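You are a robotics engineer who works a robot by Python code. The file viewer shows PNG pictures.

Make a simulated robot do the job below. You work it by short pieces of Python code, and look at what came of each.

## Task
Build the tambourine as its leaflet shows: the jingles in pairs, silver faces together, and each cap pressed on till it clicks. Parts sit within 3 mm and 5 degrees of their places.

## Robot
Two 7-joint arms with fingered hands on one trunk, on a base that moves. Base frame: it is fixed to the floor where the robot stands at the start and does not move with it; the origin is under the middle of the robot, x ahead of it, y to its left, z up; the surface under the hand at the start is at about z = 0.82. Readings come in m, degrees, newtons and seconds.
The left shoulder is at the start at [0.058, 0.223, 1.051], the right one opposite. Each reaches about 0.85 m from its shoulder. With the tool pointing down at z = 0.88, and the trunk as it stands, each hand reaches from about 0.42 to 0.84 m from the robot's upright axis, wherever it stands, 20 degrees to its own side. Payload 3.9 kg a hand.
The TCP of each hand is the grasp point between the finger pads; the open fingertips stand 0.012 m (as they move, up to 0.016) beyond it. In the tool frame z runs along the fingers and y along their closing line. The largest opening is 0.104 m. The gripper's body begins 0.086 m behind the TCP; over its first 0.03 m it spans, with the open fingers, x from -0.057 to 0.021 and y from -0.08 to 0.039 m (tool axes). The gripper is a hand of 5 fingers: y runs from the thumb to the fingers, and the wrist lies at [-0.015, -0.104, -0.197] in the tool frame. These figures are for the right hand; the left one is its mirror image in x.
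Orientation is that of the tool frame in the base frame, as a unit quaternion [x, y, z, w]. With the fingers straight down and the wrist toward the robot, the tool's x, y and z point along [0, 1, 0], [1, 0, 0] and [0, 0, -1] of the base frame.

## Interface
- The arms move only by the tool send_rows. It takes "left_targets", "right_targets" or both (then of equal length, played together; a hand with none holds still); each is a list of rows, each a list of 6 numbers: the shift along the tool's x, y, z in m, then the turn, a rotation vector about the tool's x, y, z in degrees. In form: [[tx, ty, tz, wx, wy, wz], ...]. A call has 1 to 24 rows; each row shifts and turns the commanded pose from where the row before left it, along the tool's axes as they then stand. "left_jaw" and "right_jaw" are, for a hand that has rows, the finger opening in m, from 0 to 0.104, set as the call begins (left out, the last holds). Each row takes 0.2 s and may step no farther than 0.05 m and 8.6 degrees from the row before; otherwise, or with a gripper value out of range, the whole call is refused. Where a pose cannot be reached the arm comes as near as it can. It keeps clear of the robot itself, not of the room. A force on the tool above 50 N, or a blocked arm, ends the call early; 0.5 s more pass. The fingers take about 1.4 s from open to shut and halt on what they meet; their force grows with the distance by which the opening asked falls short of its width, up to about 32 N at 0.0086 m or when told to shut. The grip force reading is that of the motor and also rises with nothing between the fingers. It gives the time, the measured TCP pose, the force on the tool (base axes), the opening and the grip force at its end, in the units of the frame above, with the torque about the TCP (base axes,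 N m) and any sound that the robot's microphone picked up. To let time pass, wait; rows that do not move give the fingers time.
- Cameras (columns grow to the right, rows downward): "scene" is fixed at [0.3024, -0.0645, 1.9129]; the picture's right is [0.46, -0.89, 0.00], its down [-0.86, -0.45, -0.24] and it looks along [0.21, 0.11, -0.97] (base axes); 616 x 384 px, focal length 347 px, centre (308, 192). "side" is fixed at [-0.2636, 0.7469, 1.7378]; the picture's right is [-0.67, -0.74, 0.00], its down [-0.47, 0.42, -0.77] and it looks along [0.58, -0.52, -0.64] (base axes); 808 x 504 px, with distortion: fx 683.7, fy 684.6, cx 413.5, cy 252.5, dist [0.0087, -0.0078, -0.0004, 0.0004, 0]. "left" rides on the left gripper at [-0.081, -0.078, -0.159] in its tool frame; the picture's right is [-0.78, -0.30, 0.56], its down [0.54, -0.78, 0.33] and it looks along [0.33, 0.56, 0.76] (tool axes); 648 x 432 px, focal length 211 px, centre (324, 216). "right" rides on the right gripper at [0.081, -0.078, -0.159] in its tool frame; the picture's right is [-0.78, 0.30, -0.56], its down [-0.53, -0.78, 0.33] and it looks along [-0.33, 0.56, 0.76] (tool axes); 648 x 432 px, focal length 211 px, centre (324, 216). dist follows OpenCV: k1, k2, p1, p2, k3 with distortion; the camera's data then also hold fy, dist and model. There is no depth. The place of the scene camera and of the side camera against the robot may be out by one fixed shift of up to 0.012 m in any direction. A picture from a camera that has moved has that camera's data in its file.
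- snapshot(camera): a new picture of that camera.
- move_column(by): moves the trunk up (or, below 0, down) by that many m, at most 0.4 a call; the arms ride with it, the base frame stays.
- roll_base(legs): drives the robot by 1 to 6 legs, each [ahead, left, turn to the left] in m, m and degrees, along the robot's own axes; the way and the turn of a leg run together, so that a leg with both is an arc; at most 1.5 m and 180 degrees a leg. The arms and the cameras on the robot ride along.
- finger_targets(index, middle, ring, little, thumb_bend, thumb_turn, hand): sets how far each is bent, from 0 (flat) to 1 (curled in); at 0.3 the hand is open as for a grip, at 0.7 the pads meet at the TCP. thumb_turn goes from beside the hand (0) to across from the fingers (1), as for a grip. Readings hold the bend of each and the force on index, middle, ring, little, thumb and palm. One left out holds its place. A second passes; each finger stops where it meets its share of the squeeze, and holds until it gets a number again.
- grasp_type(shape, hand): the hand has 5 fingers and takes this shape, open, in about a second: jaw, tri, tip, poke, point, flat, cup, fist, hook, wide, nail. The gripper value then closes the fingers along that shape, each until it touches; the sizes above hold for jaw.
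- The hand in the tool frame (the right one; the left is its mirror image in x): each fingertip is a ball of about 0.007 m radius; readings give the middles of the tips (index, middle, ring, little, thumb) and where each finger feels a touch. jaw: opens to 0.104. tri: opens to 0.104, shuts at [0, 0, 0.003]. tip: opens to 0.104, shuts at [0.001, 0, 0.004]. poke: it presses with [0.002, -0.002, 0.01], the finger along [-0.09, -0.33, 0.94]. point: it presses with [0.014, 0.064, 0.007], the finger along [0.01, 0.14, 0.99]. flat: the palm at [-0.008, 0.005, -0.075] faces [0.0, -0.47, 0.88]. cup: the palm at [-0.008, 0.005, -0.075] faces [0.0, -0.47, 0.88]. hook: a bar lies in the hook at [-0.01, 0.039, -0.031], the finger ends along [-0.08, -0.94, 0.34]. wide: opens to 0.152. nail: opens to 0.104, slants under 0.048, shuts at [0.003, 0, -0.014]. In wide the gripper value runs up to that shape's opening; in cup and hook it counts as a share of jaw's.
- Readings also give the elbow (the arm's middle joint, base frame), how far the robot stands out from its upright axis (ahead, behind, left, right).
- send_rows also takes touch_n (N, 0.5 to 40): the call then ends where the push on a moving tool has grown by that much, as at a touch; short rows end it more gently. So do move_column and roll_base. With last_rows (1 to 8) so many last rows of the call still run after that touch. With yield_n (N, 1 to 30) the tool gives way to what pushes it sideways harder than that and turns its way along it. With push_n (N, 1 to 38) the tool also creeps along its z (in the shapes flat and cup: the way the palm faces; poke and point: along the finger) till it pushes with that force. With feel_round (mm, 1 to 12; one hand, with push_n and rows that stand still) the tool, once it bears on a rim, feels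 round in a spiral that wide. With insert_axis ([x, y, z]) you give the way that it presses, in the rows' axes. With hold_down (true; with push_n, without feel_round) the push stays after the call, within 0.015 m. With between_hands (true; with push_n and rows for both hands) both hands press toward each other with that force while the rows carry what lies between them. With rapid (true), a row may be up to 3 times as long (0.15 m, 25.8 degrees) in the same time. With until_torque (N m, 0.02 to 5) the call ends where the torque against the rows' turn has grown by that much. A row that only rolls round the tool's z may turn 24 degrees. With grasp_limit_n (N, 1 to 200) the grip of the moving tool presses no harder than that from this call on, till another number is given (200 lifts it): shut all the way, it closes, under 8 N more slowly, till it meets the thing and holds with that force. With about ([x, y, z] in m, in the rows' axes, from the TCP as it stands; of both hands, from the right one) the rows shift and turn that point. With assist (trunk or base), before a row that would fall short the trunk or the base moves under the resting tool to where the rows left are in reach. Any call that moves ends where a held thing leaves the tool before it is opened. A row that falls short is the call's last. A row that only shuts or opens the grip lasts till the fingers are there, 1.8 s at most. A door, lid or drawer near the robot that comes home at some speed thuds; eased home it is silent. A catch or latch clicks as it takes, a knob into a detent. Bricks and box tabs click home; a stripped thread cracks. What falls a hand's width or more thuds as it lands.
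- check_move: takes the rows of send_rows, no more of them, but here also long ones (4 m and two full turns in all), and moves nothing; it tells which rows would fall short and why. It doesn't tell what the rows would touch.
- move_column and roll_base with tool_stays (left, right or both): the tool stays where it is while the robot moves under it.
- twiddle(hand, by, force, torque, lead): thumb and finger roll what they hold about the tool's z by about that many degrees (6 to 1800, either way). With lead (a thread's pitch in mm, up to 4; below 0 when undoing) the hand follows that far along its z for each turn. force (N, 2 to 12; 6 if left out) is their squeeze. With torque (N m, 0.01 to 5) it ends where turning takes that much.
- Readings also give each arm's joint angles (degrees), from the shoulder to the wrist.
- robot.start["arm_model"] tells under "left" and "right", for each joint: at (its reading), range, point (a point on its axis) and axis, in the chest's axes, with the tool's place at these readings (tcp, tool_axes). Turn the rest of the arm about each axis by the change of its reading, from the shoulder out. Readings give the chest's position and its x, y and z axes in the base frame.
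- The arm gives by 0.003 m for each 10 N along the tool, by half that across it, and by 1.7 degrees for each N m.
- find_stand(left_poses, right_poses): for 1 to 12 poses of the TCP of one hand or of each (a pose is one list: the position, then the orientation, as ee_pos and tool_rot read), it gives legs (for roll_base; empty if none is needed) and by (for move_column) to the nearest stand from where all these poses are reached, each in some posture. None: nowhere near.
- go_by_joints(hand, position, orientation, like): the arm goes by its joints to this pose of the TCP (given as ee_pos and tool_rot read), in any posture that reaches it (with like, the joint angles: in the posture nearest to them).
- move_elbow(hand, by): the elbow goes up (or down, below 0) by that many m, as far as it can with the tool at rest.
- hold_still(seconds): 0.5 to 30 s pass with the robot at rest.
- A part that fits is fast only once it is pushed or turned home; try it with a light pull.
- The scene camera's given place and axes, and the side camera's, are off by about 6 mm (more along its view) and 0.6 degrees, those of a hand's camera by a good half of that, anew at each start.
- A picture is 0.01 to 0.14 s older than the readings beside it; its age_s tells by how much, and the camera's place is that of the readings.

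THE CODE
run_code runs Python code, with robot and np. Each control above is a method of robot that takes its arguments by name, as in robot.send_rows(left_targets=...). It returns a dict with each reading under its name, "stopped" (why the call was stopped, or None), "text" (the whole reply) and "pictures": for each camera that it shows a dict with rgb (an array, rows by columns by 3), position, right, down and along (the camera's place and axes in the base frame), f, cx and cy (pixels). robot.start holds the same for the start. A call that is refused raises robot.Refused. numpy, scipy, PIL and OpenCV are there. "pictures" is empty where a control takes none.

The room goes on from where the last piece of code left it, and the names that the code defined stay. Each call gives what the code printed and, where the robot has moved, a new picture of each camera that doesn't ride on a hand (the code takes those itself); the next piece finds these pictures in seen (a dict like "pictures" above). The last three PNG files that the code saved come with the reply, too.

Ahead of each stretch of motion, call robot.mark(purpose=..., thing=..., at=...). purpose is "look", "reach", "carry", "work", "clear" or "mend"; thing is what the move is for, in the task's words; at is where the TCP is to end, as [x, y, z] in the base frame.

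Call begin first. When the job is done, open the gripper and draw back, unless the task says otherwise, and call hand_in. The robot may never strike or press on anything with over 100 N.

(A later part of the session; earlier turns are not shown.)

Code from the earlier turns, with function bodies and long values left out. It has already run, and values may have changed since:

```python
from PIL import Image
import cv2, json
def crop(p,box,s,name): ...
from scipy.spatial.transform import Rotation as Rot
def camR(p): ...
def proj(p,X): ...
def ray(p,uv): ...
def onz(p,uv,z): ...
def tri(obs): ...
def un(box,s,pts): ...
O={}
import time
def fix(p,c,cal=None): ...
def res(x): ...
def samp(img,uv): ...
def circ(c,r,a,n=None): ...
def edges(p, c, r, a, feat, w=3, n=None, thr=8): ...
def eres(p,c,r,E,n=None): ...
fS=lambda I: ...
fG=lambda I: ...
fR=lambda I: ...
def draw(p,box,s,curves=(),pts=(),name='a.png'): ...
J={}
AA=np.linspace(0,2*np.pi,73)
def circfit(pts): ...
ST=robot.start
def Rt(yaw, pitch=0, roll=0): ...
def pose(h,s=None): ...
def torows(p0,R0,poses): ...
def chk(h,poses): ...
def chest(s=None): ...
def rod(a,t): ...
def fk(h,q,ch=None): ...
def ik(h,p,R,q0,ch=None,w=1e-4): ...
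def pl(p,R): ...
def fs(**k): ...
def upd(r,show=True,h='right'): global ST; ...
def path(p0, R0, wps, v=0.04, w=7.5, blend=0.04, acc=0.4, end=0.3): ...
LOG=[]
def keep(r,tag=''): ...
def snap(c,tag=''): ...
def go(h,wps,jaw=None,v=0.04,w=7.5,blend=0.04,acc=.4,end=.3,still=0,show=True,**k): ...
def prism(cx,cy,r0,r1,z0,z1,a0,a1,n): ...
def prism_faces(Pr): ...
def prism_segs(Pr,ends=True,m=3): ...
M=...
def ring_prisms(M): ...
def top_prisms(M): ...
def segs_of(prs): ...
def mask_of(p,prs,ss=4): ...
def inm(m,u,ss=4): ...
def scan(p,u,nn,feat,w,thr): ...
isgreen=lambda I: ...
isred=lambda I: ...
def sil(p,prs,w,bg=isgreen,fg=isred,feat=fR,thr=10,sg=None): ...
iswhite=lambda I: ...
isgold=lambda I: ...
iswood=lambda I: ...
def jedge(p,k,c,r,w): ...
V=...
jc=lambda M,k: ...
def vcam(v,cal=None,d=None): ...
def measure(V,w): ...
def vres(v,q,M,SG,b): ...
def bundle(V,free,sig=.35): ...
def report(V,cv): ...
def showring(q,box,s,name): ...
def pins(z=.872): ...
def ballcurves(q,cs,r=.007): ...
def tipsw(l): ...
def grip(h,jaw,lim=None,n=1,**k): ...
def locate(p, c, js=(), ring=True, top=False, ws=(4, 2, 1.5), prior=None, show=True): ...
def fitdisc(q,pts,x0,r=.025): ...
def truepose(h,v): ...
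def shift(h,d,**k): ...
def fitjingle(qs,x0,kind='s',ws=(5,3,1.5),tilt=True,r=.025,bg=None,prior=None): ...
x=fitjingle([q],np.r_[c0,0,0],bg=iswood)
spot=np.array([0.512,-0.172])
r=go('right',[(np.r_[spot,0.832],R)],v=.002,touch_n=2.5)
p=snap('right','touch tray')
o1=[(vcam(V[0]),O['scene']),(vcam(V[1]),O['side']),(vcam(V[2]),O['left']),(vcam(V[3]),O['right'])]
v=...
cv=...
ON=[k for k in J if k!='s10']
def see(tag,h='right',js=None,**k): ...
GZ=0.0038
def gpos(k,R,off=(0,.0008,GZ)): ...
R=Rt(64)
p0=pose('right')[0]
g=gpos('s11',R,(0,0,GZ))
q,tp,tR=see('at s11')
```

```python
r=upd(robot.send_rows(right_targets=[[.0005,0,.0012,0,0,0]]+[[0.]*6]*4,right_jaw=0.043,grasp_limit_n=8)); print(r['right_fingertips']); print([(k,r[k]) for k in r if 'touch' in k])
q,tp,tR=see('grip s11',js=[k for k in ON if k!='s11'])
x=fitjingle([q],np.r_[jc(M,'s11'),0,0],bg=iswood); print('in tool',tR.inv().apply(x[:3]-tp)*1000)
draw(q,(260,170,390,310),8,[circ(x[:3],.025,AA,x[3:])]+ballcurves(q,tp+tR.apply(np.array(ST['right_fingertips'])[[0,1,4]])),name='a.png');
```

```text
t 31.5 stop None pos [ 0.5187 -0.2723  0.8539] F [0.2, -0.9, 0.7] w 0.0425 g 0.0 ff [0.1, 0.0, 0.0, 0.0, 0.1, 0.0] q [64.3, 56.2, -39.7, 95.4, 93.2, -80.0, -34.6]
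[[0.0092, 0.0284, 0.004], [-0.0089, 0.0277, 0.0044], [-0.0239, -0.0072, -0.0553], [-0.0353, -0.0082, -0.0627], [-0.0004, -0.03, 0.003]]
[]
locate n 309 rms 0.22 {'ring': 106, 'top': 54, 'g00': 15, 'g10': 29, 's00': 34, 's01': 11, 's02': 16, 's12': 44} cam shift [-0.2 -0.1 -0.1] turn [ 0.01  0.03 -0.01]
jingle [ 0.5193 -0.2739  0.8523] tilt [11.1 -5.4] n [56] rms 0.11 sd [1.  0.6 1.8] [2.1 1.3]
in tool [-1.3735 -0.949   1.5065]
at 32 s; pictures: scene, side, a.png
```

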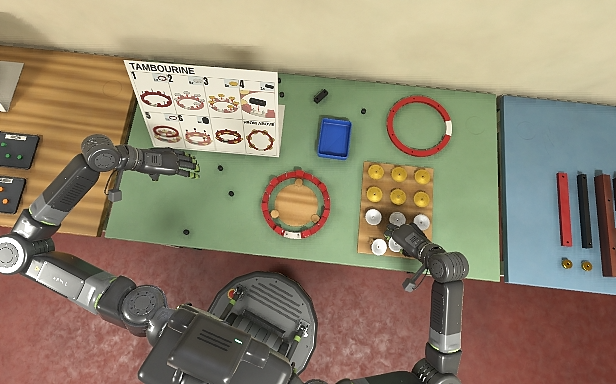

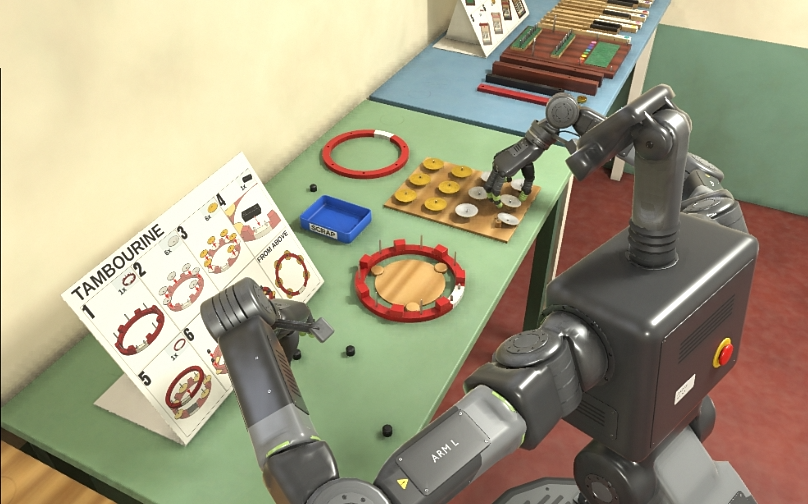

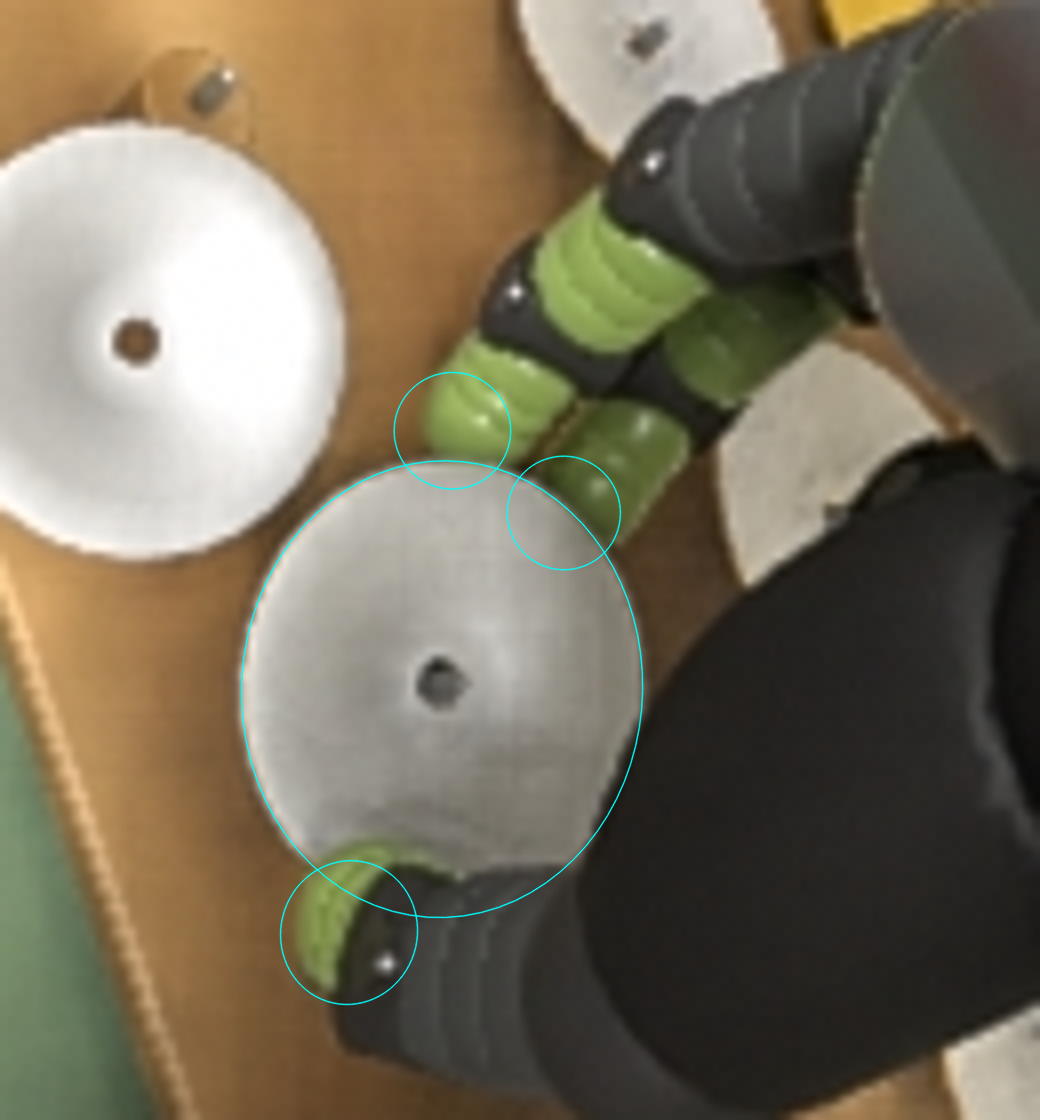

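```python
print(ST['text'][ST['text'].find('right_ee'):])
p=snap('right','grip s11 b'); q,v=locate(p,'right',[k for k in ON if k!='s11'],top=True); tp,tR=truepose('right',v)
ps=fix(robot.snapshot(camera='side')['pictures']['side'],'side')
x=fitjingle([q,ps],x,ws=(2,1.5)); print('in tool',tR.inv().apply(x[:3]-tp)*1000, 'normal in tool',tR.inv().apply(Rot.from_rotvec([*x[3:],0]).apply([0,0,1])))
tw=tp+tR.apply(np.array(ST['right_fingertips'])[[0,1,4]])
draw(ps,(478,165,543,225),16,[circ(x[:3],.025,AA,x[3:])]+ballcurves(ps,tw),name='a.png')
crop(ps,(478,165,543,225),16,'b.png')
crop(q,(280,200,360,305),12,'c.png')
```

```text
right_ee_pos: [0.5187, -0.2723, 0.8539]
right_tool_rot: [0.225, 0.974, 0.0, 0.001]
right_ft_force: [0.2, -0.9, 0.7]
right_mean force: [0.01, -0.2, 0.33]
right_ft_torque: [-0.01, -0.01, 0.03]
right_gripper_width: 0.0425
right_grasp_force: 0.0
right_shape: tri
right_bend: [0.54, 0.54, 0.96, 0.97, 0.53, 1.0]
right_finger forces: [0.1, 0.0, 0.0, 0.0, 0.1, 0.0]
right_fingertips: [[0.0092, 0.0284, 0.004], [-0.0089, 0.0277, 0.0044], [-0.0239, -0.0072, -0.0553], [-0.0353, -0.0082, -0.0627], [-0.0004, -0.03, 0.003]]
right_joint angles: [64.3, 56.2, -39.7, 95.4, 93.2, -80.0, -34.6]
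right_elbow: [0.2242, -0.4921, 0.9536]
right joints allow a turn about the tool's z of: [190.0, -140.0]
trunk travel left (down, up): [-0.175, 0.216]
robot x, y, heading: [-0.0033, -0.0019, 0.0]
stands out: [0.585, 0.424, 0.613, 0.565]
chest position: [0.0192, 0.0001, 1.0562]
chest axes: [[0.9859, 0.0, -0.1675], [0.0, 1.0, -0.0005], [0.1675, 0.0005, 0.9859]]
locate n 310 rms 0.22 {'ring': 105, 'top': 54, 'g00': 15, 'g10': 29, 's00': 34, 's01': 13, 's02': 16, 's12': 44} cam shift [-0.2 -0.1 -0.1] turn [ 0.01  0.02 -0.01]
jingle [ 0.5193 -0.2739  0.8521] tilt [12.2 -5.3] n [96, 112] rms 0.26 sd [0.1 0.1 0.2] [0.4 0.3]
in tool [-1.3676 -0.9525  1.6562] normal in tool [-0.0123 -0.229  -0.9734]
at 32 s; pictures: a.png, b.png, c.png
```

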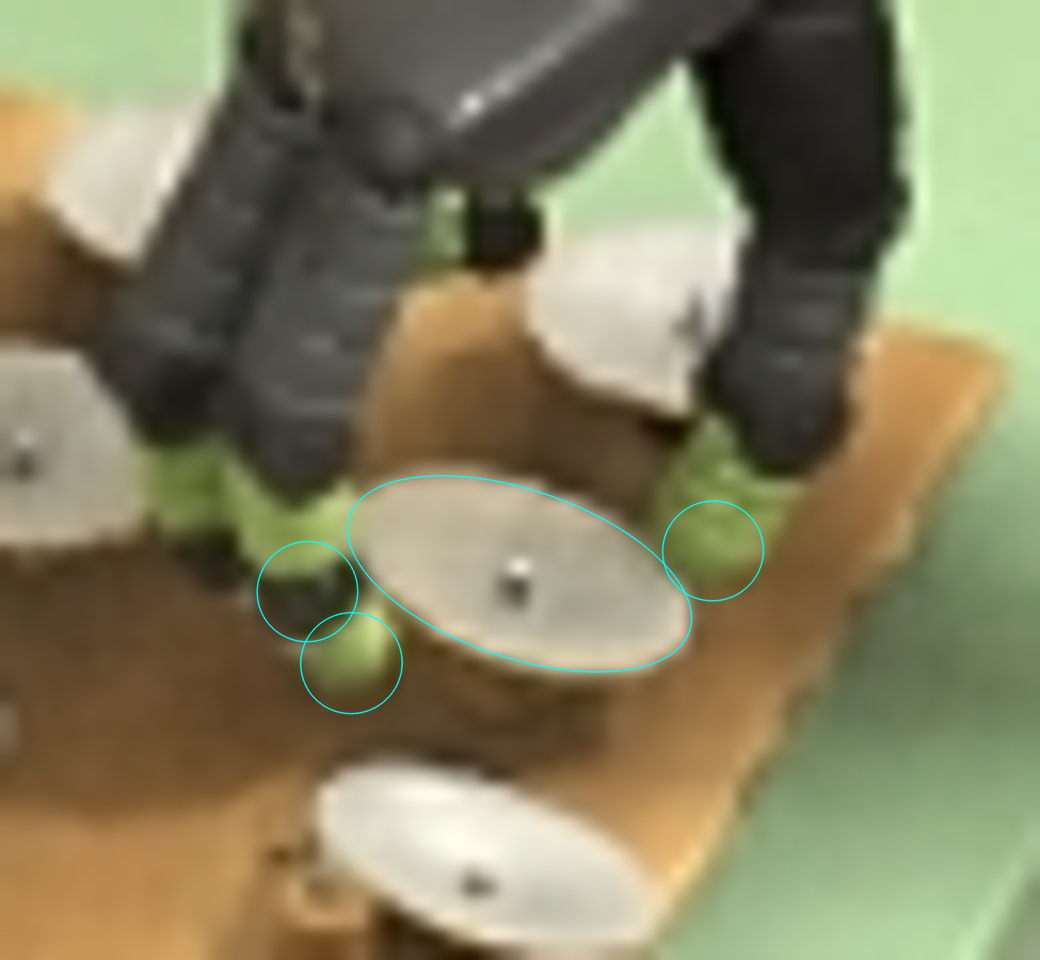

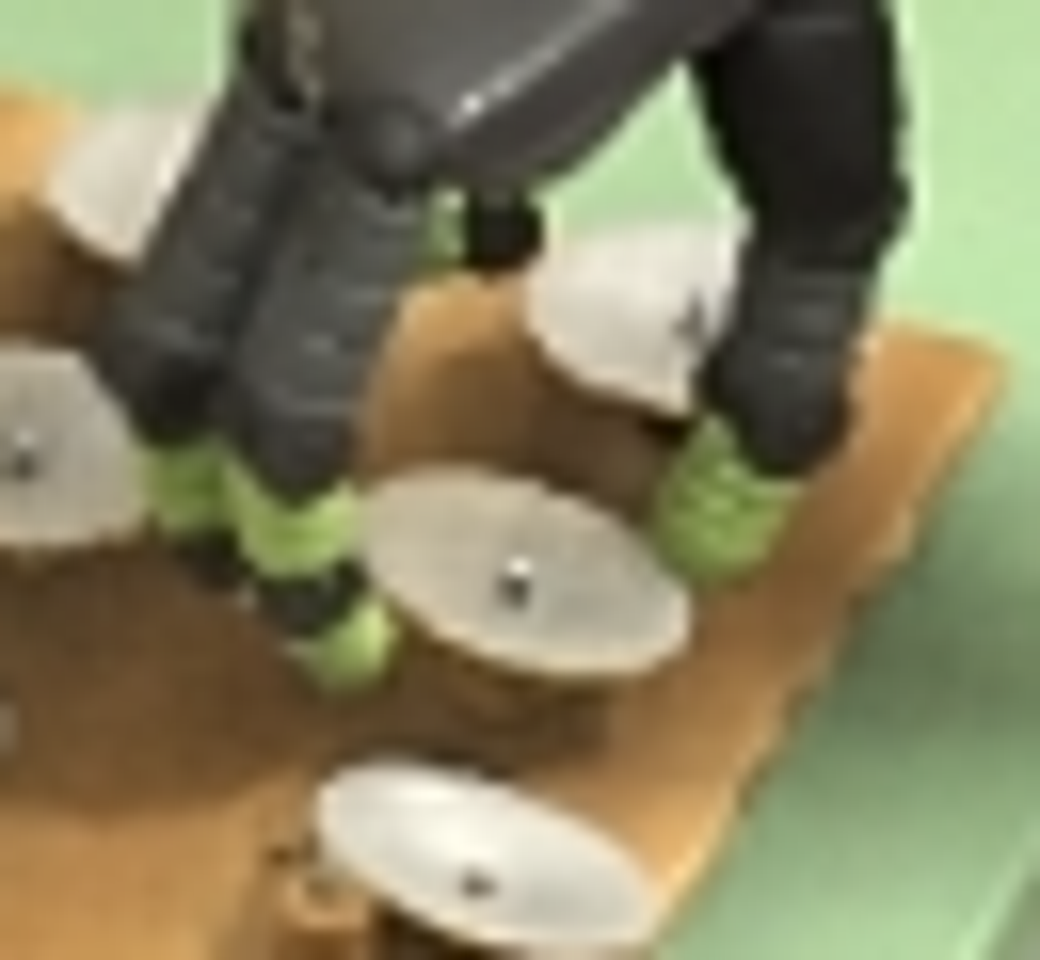

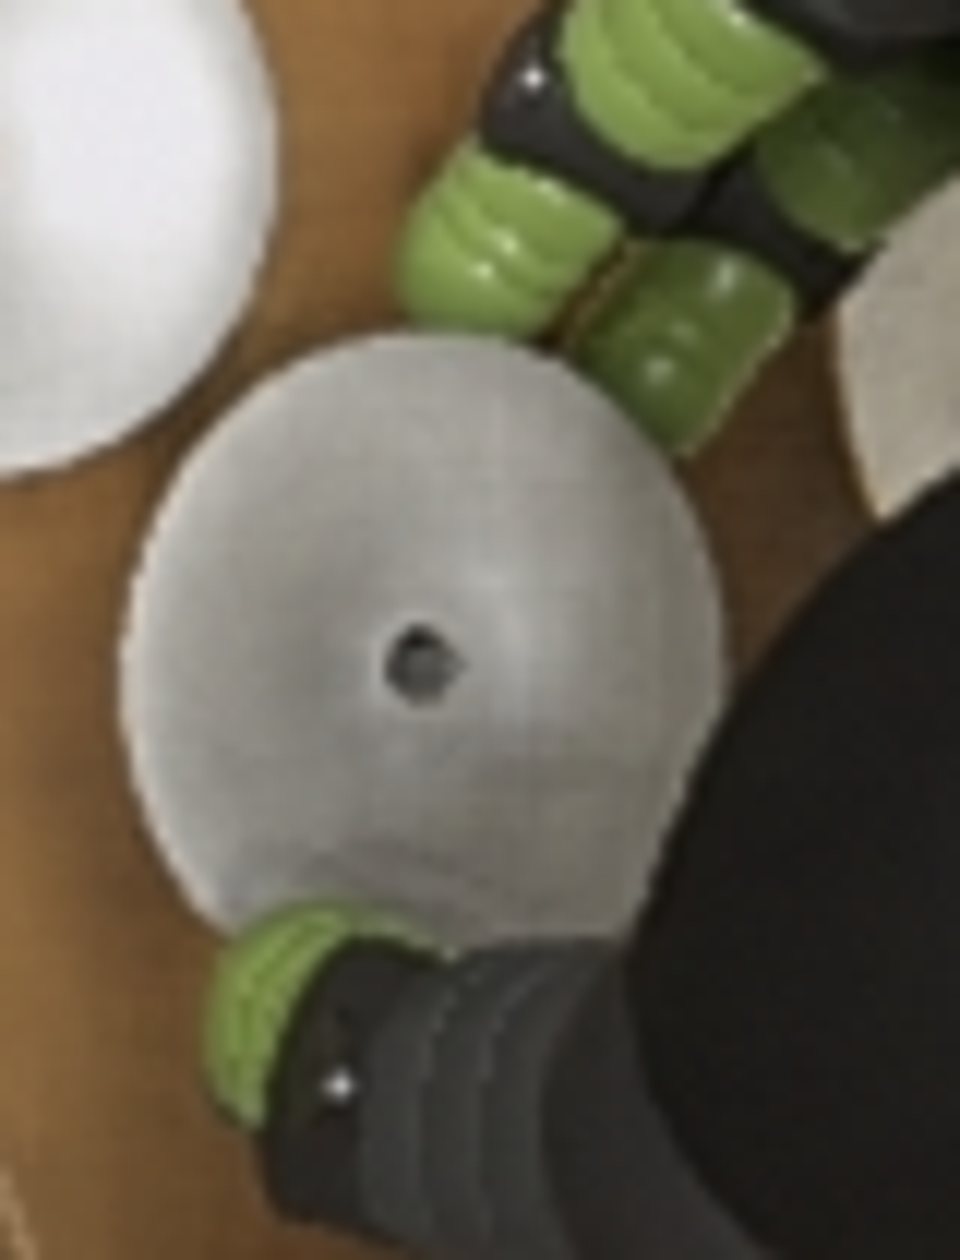

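```python
robot.mark(purpose='mend',thing='grip on the silver-up jingle',at=jc(M,'s11').tolist())
R=Rt(64,5); g=gpos('s11',R,(0,0,0.0003))
def rel(h,tp,tR,wps,pre=0,post=0,jaw=None,v=.008,w=5,show=True,blend=.02,acc=.4,end=.3,**k):
    # rows laid from the pose that the picture gave
    rows=[[0.]*6]*pre+torows(tp,tR,path(tp,tR,wps,v,w,blend,acc,end))+[[0.]*6]*post; a={h+'_targets':rows}
    if jaw is not None: a[h+'_jaw']=jaw
    return upd(robot.send_rows(**a,**k),show,h)
rel('right',tp,tR,[(g,R)],pre=2,jaw=.058,v=.003,w=3,post=1); print(ST['right_fingertips'])
q,tp,tR=see('at s11 2',js=[k for k in ON if k!='s11'])
x=fitjingle([q,fix(robot.snapshot(camera='side')['pictures']['side'],'side')],np.r_[jc(M,'s11'),0,0],bg=iswood); print('in tool',tR.inv().apply(x[:3]-tp)*1000,'peg in tool',tR.inv().apply(jc(M,'s11')-tp)*1000)
draw(q,(260,170,390,310),8,[circ(x[:3],.025,AA,x[3:])]+ballcurves(q,tp+tR.apply(np.array(ST['right_fingertips'])[[0,1,4]])),name='a.png');
```

```text
t 33.6 stop None pos [ 0.5209 -0.2758  0.8507] F [0.1, 0.8, -0.6] w 0.0557 g 0.0 ff [0.0, 0.1, 0.0, 0.0, 0.0, 0.1] q [60.2, 57.9, -36.7, 95.2, 97.1, -75.8, -38.3]
[[0.0093, 0.0365, 0.0042], [-0.0091, 0.0357, 0.0036], [-0.0238, -0.0081, -0.0557], [-0.0363, -0.0082, -0.0617], [-0.0003, -0.0356, 0.0032]]
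locate n 254 rms 0.21 {'ring': 103, 'top': 17, 'g00': 10, 'g10': 26, 's00': 30, 's01': 12, 's02': 15, 's12': 41} cam shift [ 0.1  0.6 -0.6] turn [-0.12 -0.    0.01]
jingle [ 0.52   -0.273   0.8504] tilt [0.4 0.1] n [104, 80] rms 0.11 sd [0.1 0.1 0.2] [0.3 0.3]
in tool [ 1.9811  1.7909 -0.2032] peg in tool [ 2.091   0.5574 -0.4905]
at 34 s; pictures: scene, side, a.png
```

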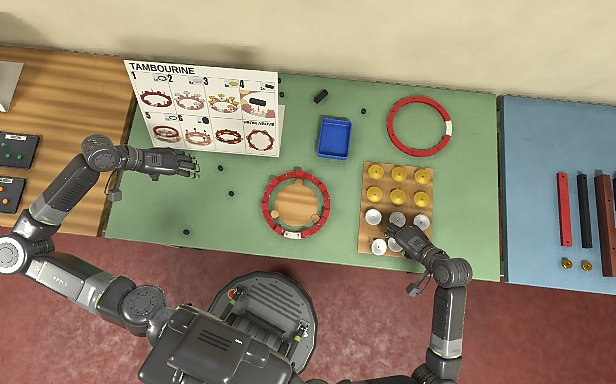

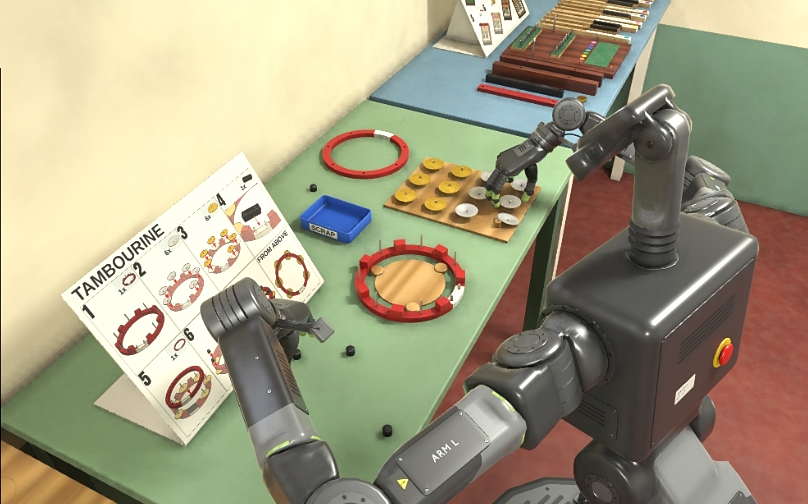

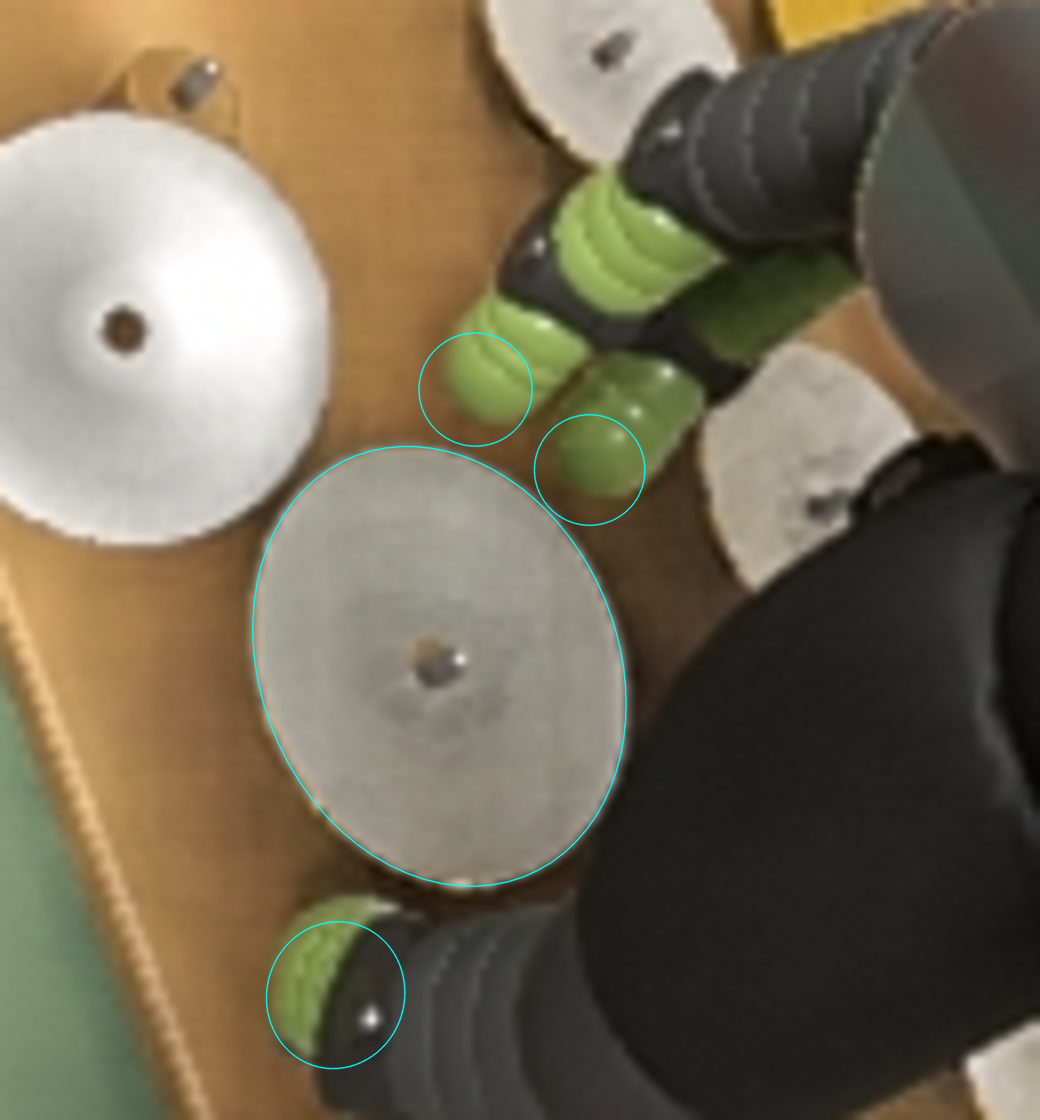

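```python
r=grip('right',0.0445,8,n=3); print(r['right_fingertips'],[(k,r[k]) for k in r if 'touch' in k])
def held(tag,x0,kind='s',js=None,side=True,box=(260,170,390,310),name='a.png',**k):
    q,tp,tR=see(tag,js=js,show=False); qs=[q]+([fix(robot.snapshot(camera='side')['pictures']['side'],'side')] if side else [])
    if len(x0)==3: x0=np.r_[x0,0,0]
    x=fitjingle(qs,x0,kind,**k); c=tR.inv().apply(x[:3]-tp); n=tR.inv().apply(Rot.from_rotvec([*x[3:],0]).apply([0,0,1]))
    print('in tool',c*1000,'normal',n)
    draw(q,box,8,[circ(x[:3],.025,AA,x[3:])],name=name); return q,tp,tR,x,c,n
q,tp,tR,x,c,n=held('grip s11 2',jc(M,'s11'),js=[k for k in ON if k!='s11'])
```

```text
t 35.1 stop None pos [ 0.5208 -0.2758  0.8506] F [0.3, 0.0, -0.2] w 0.043 g 0.1 ff [0.0, 0.0, 0.0, 0.0, 0.0, 0.1] q [60.2, 57.9, -36.7, 95.1, 97.2, -75.7, -38.3]
[[0.0093, 0.0284, 0.0043], [-0.0092, 0.0288, 0.0037], [-0.0236, -0.0067, -0.0558], [-0.0363, -0.0082, -0.0617], [-0.0004, -0.0309, 0.0027]] []
jingle [ 0.5199 -0.2727  0.8515] tilt [-9.4  4.1] n [113, 94] rms 0.24 sd [0.1 0.1 0.2] [0.3 0.3]
in tool [ 1.922   2.1987 -1.3174] normal [ 0.0096  0.2637 -0.9646]
at 35 s; pictures: scene, side, a.png
```

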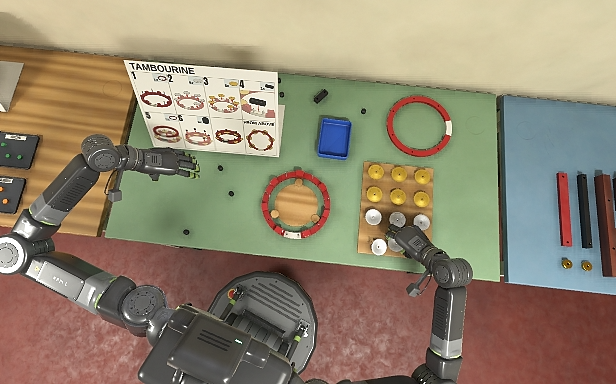

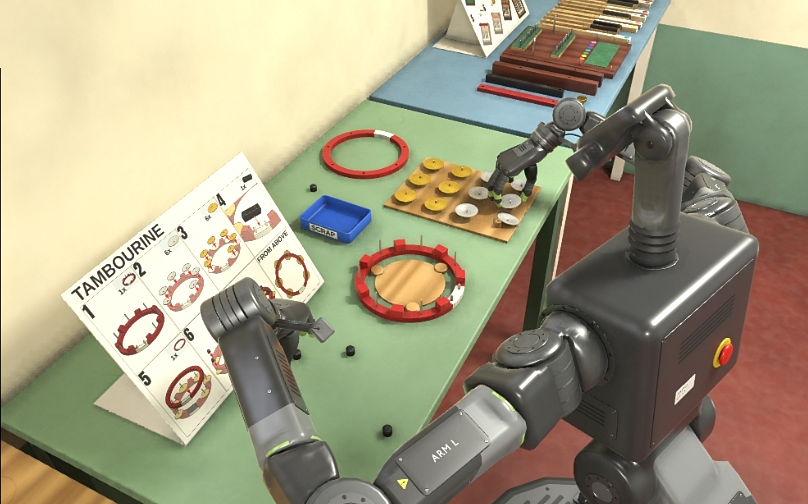

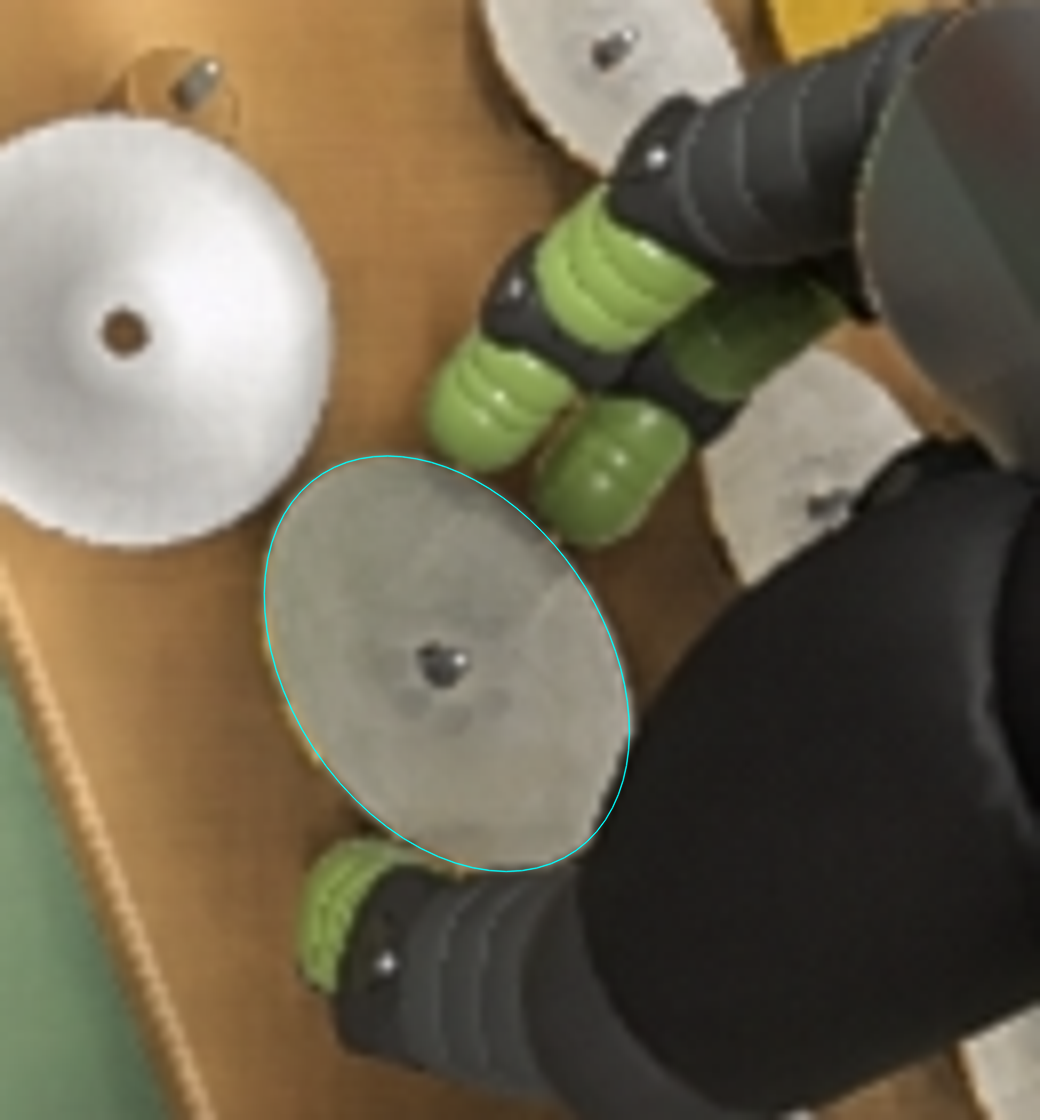

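```python
ps=fix(robot.snapshot(camera='side')['pictures']['side'],'side')
def toolgrid(q,box,s,tp,tR,x=0,name=None,ys=range(-50,51,10),zs=range(-40,11,10)):
    cu=[tp+tR.apply(np.array([[x,y,zs[0]],[x,y,zs[-1]]])*.001) for y in ys]+[tp+tR.apply(np.array([[x,ys[0],z],[x,ys[-1],z]])*.001) for z in zs]
    return draw(q,box,s,cu,name=name)
def rectify(q,tp,tR,x,yr=(-55,55),zr=(-50,20),s=11,grid=True):
    Y,Z=np.meshgrid(np.arange(yr[0],yr[1],1/s),np.arange(zr[0],zr[1],1/s)); X=tp+tR.apply(np.c_[np.full(Y.size,x),Y.ravel(),Z.ravel()]*.001)
    u=proj(q,X).reshape(*Y.shape,2).astype(np.float32)-.5
    im=cv2.remap(q['rgb'],u[...,0],u[...,1],cv2.INTER_CUBIC)
    if grid:
        for y in range(yr[0]//10*10,yr[1],10):
            for z in range(zr[0]//10*10,zr[1],10):
                cv2.drawMarker(im,(int((y-yr[0])*s),int((z-zr[0])*s)),(255,0,255) if y==0 or z==0 else (0,255,255),cv2.MARKER_CROSS,9,1)
    return im
Image.fromarray(rectify(ps,tp,tR,0)).save('a.png')
Image.fromarray(rectify(q,tp,tR,0)).save('b.png')
print(tR.inv().apply(ps['position']-tp),tR.inv().apply(q['position']-tp))
crop(ps,(478,165,543,225),16,'c.png')
```

```text
[ 1.1446  0.6449 -0.8365] [ 0.0778 -0.0754 -0.1589]
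at 35 s; pictures: a.png, b.png, c.png
```

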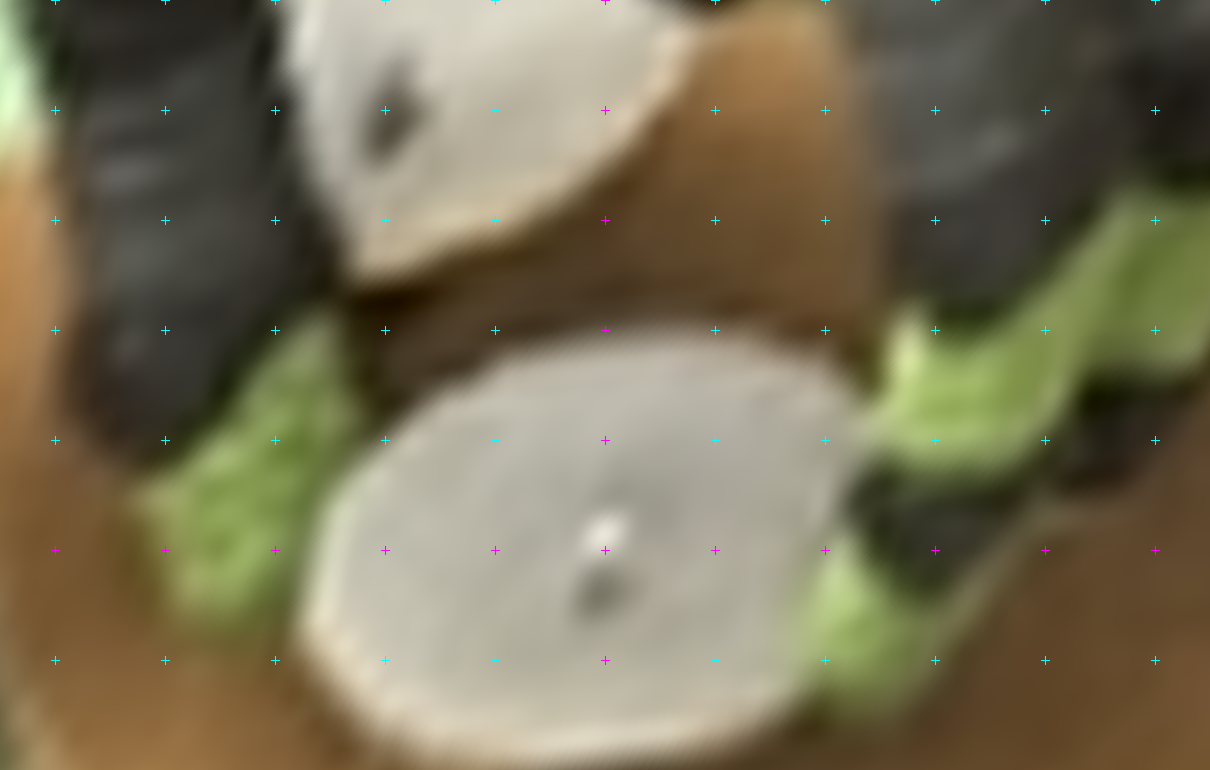

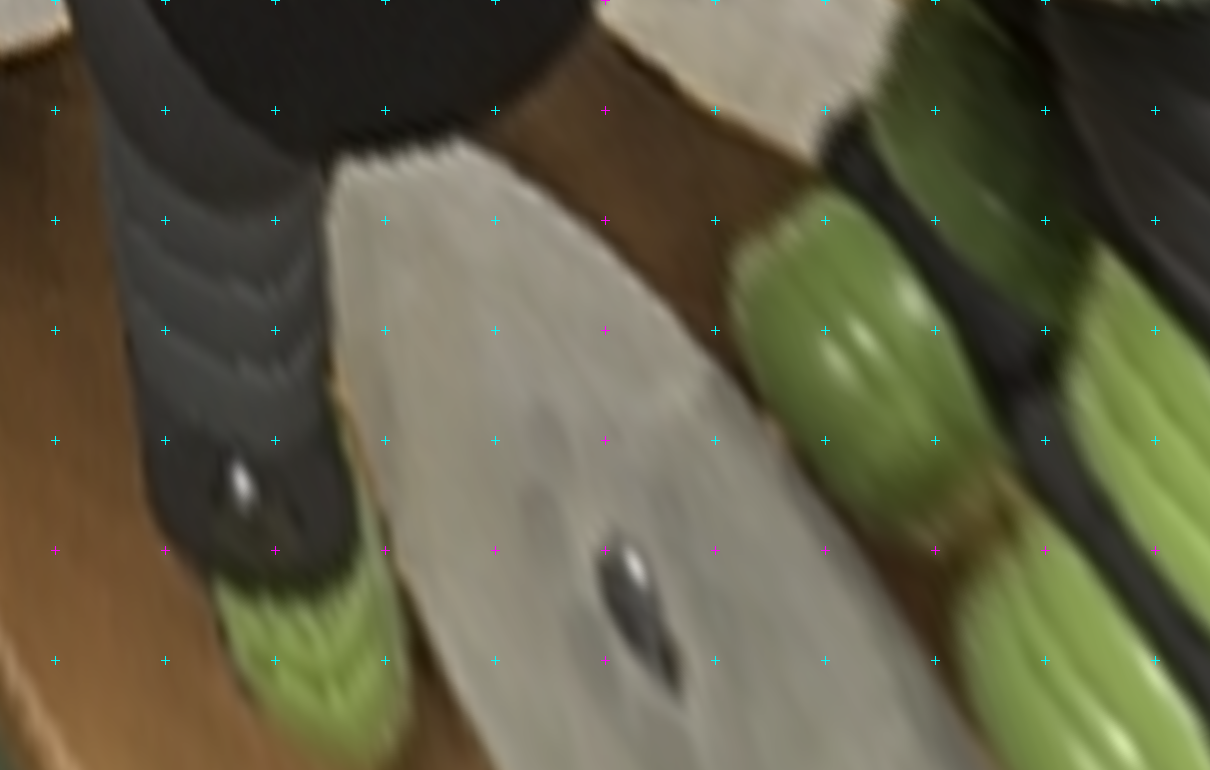

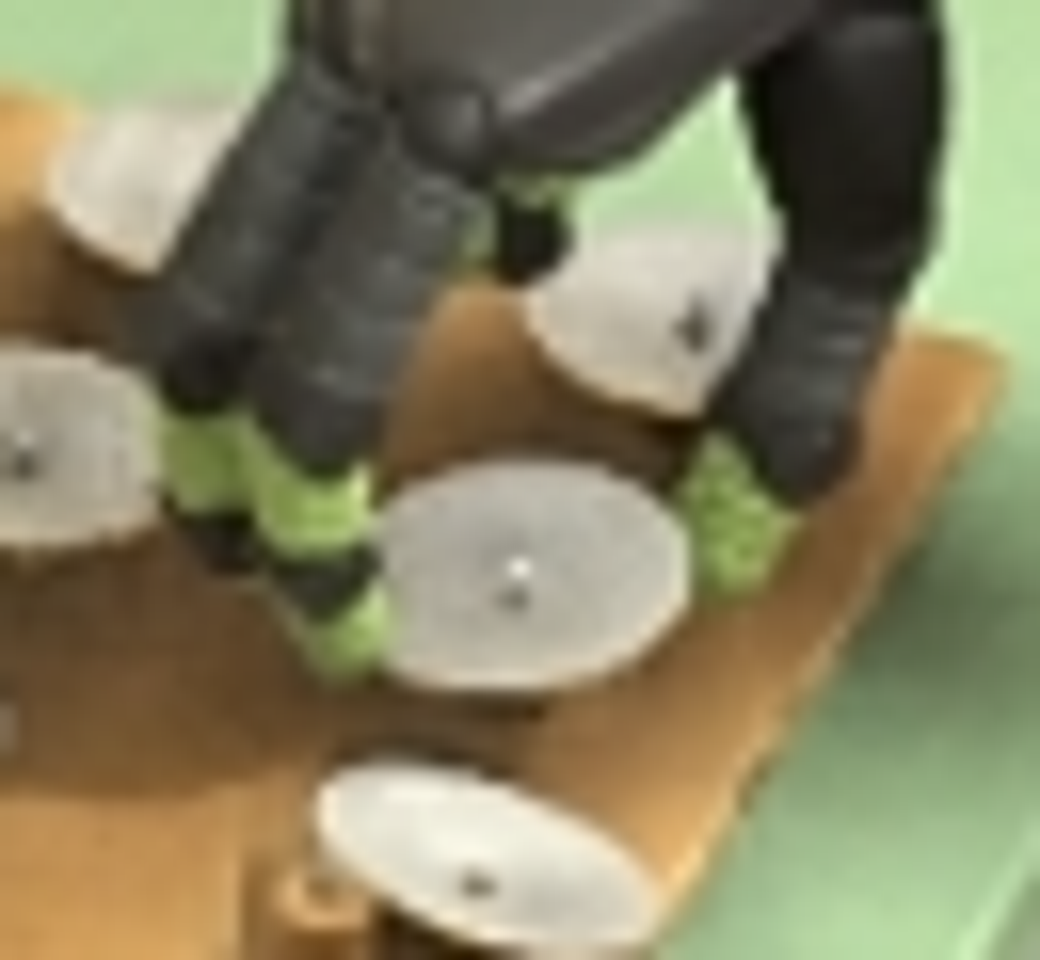

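```python
R=Rt(64,5); g=jc(M,'s11')-R.apply([0,.002,-.002])
rel('right',tp,tR,[(g,R)],pre=2,jaw=.054,v=.002,w=3,post=1); print(ST['right_fingertips'])
OTH=[k for k in ON if k!='s11']
q,tp,tR,x,c,n=held('at s11 3',jc(M,'s11'),js=OTH); print('peg in tool',tR.inv().apply(jc(M,'s11')-tp)*1000)
```

```text
t 37.2 stop None pos [ 0.518  -0.2752  0.8486] F [0.5, -0.1, -1.3] w 0.0518 g 0.0 ff [0.0, 0.0, 0.0, 0.0, 0.1, 0.0] q [59.6, 58.1, -36.7, 95.5, 97.2, -75.3, -38.3]
[[0.0094, 0.0339, 0.0045], [-0.0088, 0.0341, 0.0044], [-0.0236, -0.0067, -0.0558], [-0.0363, -0.0082, -0.0617], [-0.0008, -0.0347, 0.0033]]
jingle [ 0.5194 -0.2738  0.8505] tilt [0.6 0.2] n [107, 111] rms 0.24 sd [0.1 0.1 0.2] [0.3 0.3]
in tool [-1.7324  1.3172 -1.2092] normal [-0.0052  0.0815 -0.9967]
peg in tool [-1.7876  1.0482 -1.3036]
at 37 s; pictures: scene, side, a.png
```

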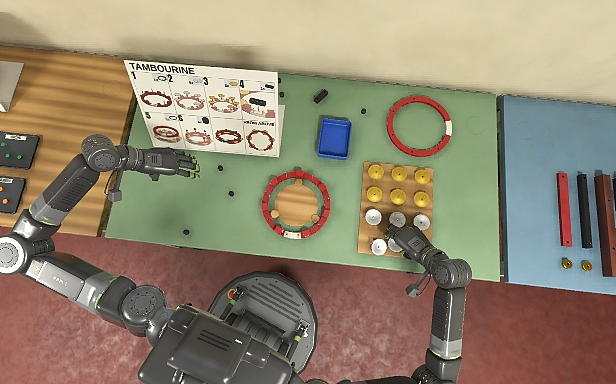

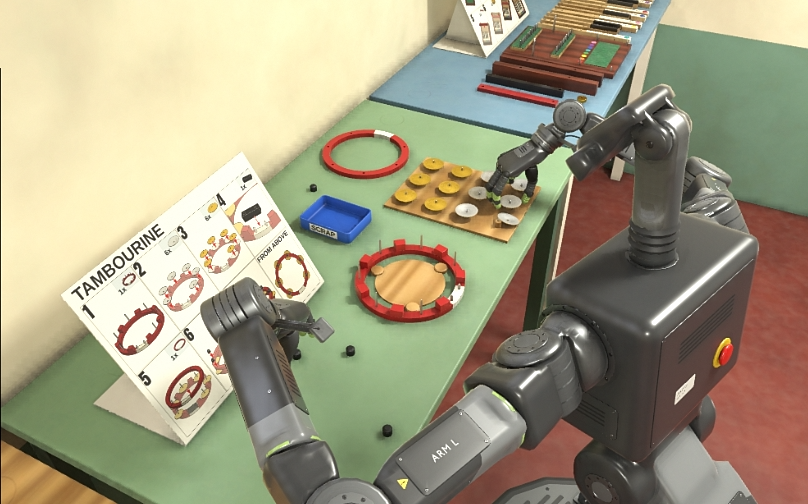

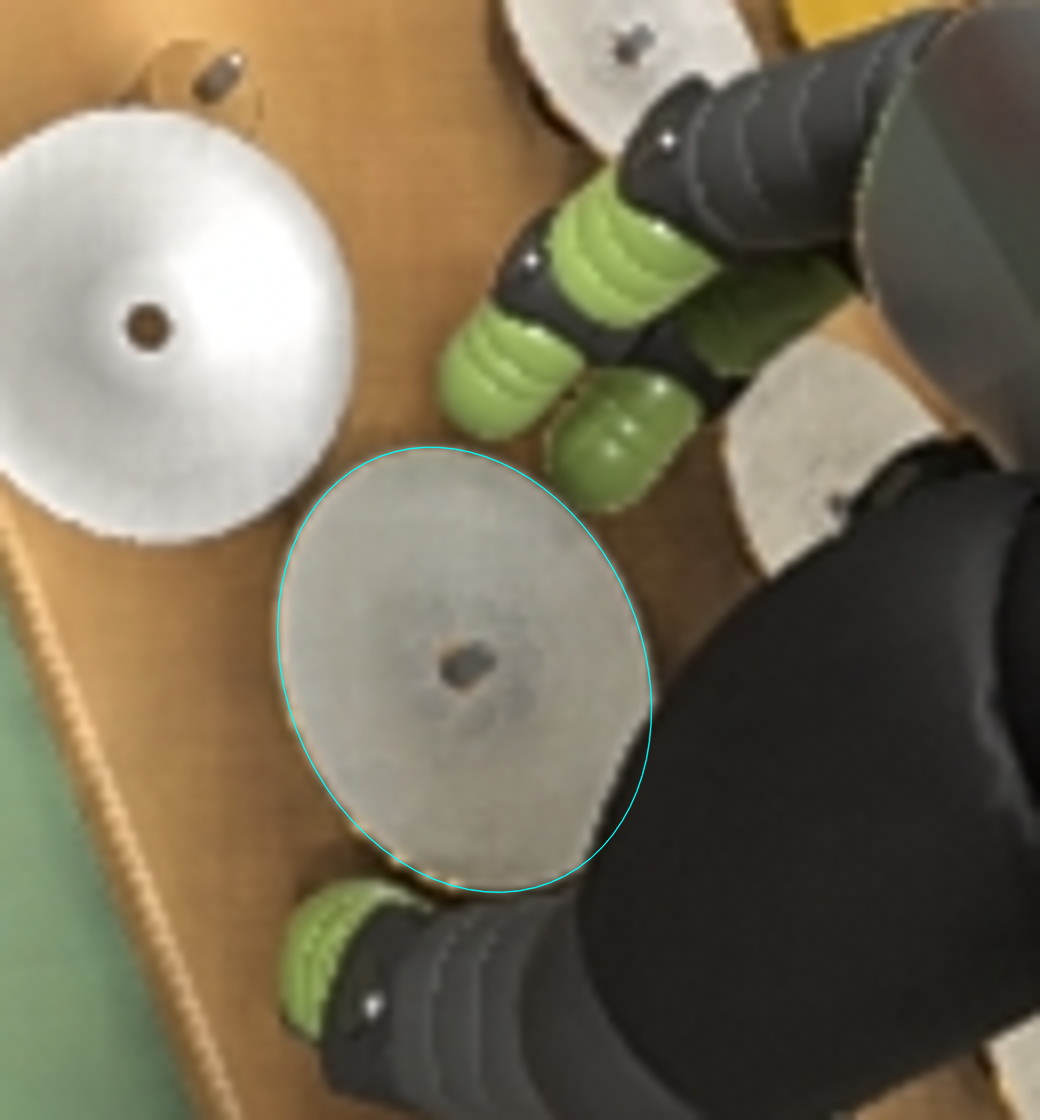

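```python
r=upd(robot.send_rows(right_targets=[[.0001,0,.0001,0,0,0]],right_jaw=0.040,grasp_limit_n=3)); print(r['right_fingertips'][:2],r['right_fingertips'][4])
fr=[]; t0=time.time()
for i in range(8):
    fr.append(robot.snapshot(camera='right')['pictures']['right']); 
print(time.time()-t0)
r=upd(robot.hold_still(seconds=.5)); print(r['right_fingertips'][:2],r['right_fingertips'][4],[(k,r[k]) for k in r if 'touch' in k])
ims=[np.array(Image.fromarray(f['rgb']).crop((285,200,355,295)).resize((350,475),Image.BICUBIC)) for f in fr]
Image.fromarray(np.vstack([np.hstack(ims[:4]),np.hstack(ims[4:])])).save('b.png')
q,tp,tR,x,c,n=held('grip s11 3',jc(M,'s11'),js=OTH)
```

```text
t 38.4 stop None pos [ 0.5175 -0.2759  0.8498] F [0.6, -0.8, 0.2] w 0.0409 g 0.0 ff [0.1, 0.0, 0.1, 0.1, 0.0, 0.1] q [59.5, 58.3, -36.6, 95.5, 97.3, -75.3, -38.5]
[[0.0091, 0.0276, 0.0043], [-0.0092, 0.0255, 0.0037]] [0.0006, -0.0254, 0.0024]
3.483886241912842
t 39.3 stop None pos [ 0.5174 -0.2761  0.8497] F [0.6, -0.1, 0.5] w 0.0401 g 0.1 ff [0.0, 0.1, 0.1, 0.0, 0.0, 0.1] q [59.5, 58.3, -36.6, 95.5, 97.3, -75.3, -38.5]
[[0.0089, 0.0266, 0.0048], [-0.0096, 0.0266, 0.0033]] [-0.0002, -0.0274, 0.0026] []
jingle [ 0.5202 -0.2727  0.8535] tilt [-22.2  10. ] n [83, 83] rms 0.19 sd [0.2 0.1 0.2] [0.3 0.2]
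in tool [-1.5828  5.1428 -2.7512] normal [ 0.0141  0.49   -0.8716]
at 39 s; pictures: scene, side, b.png, a.png
```

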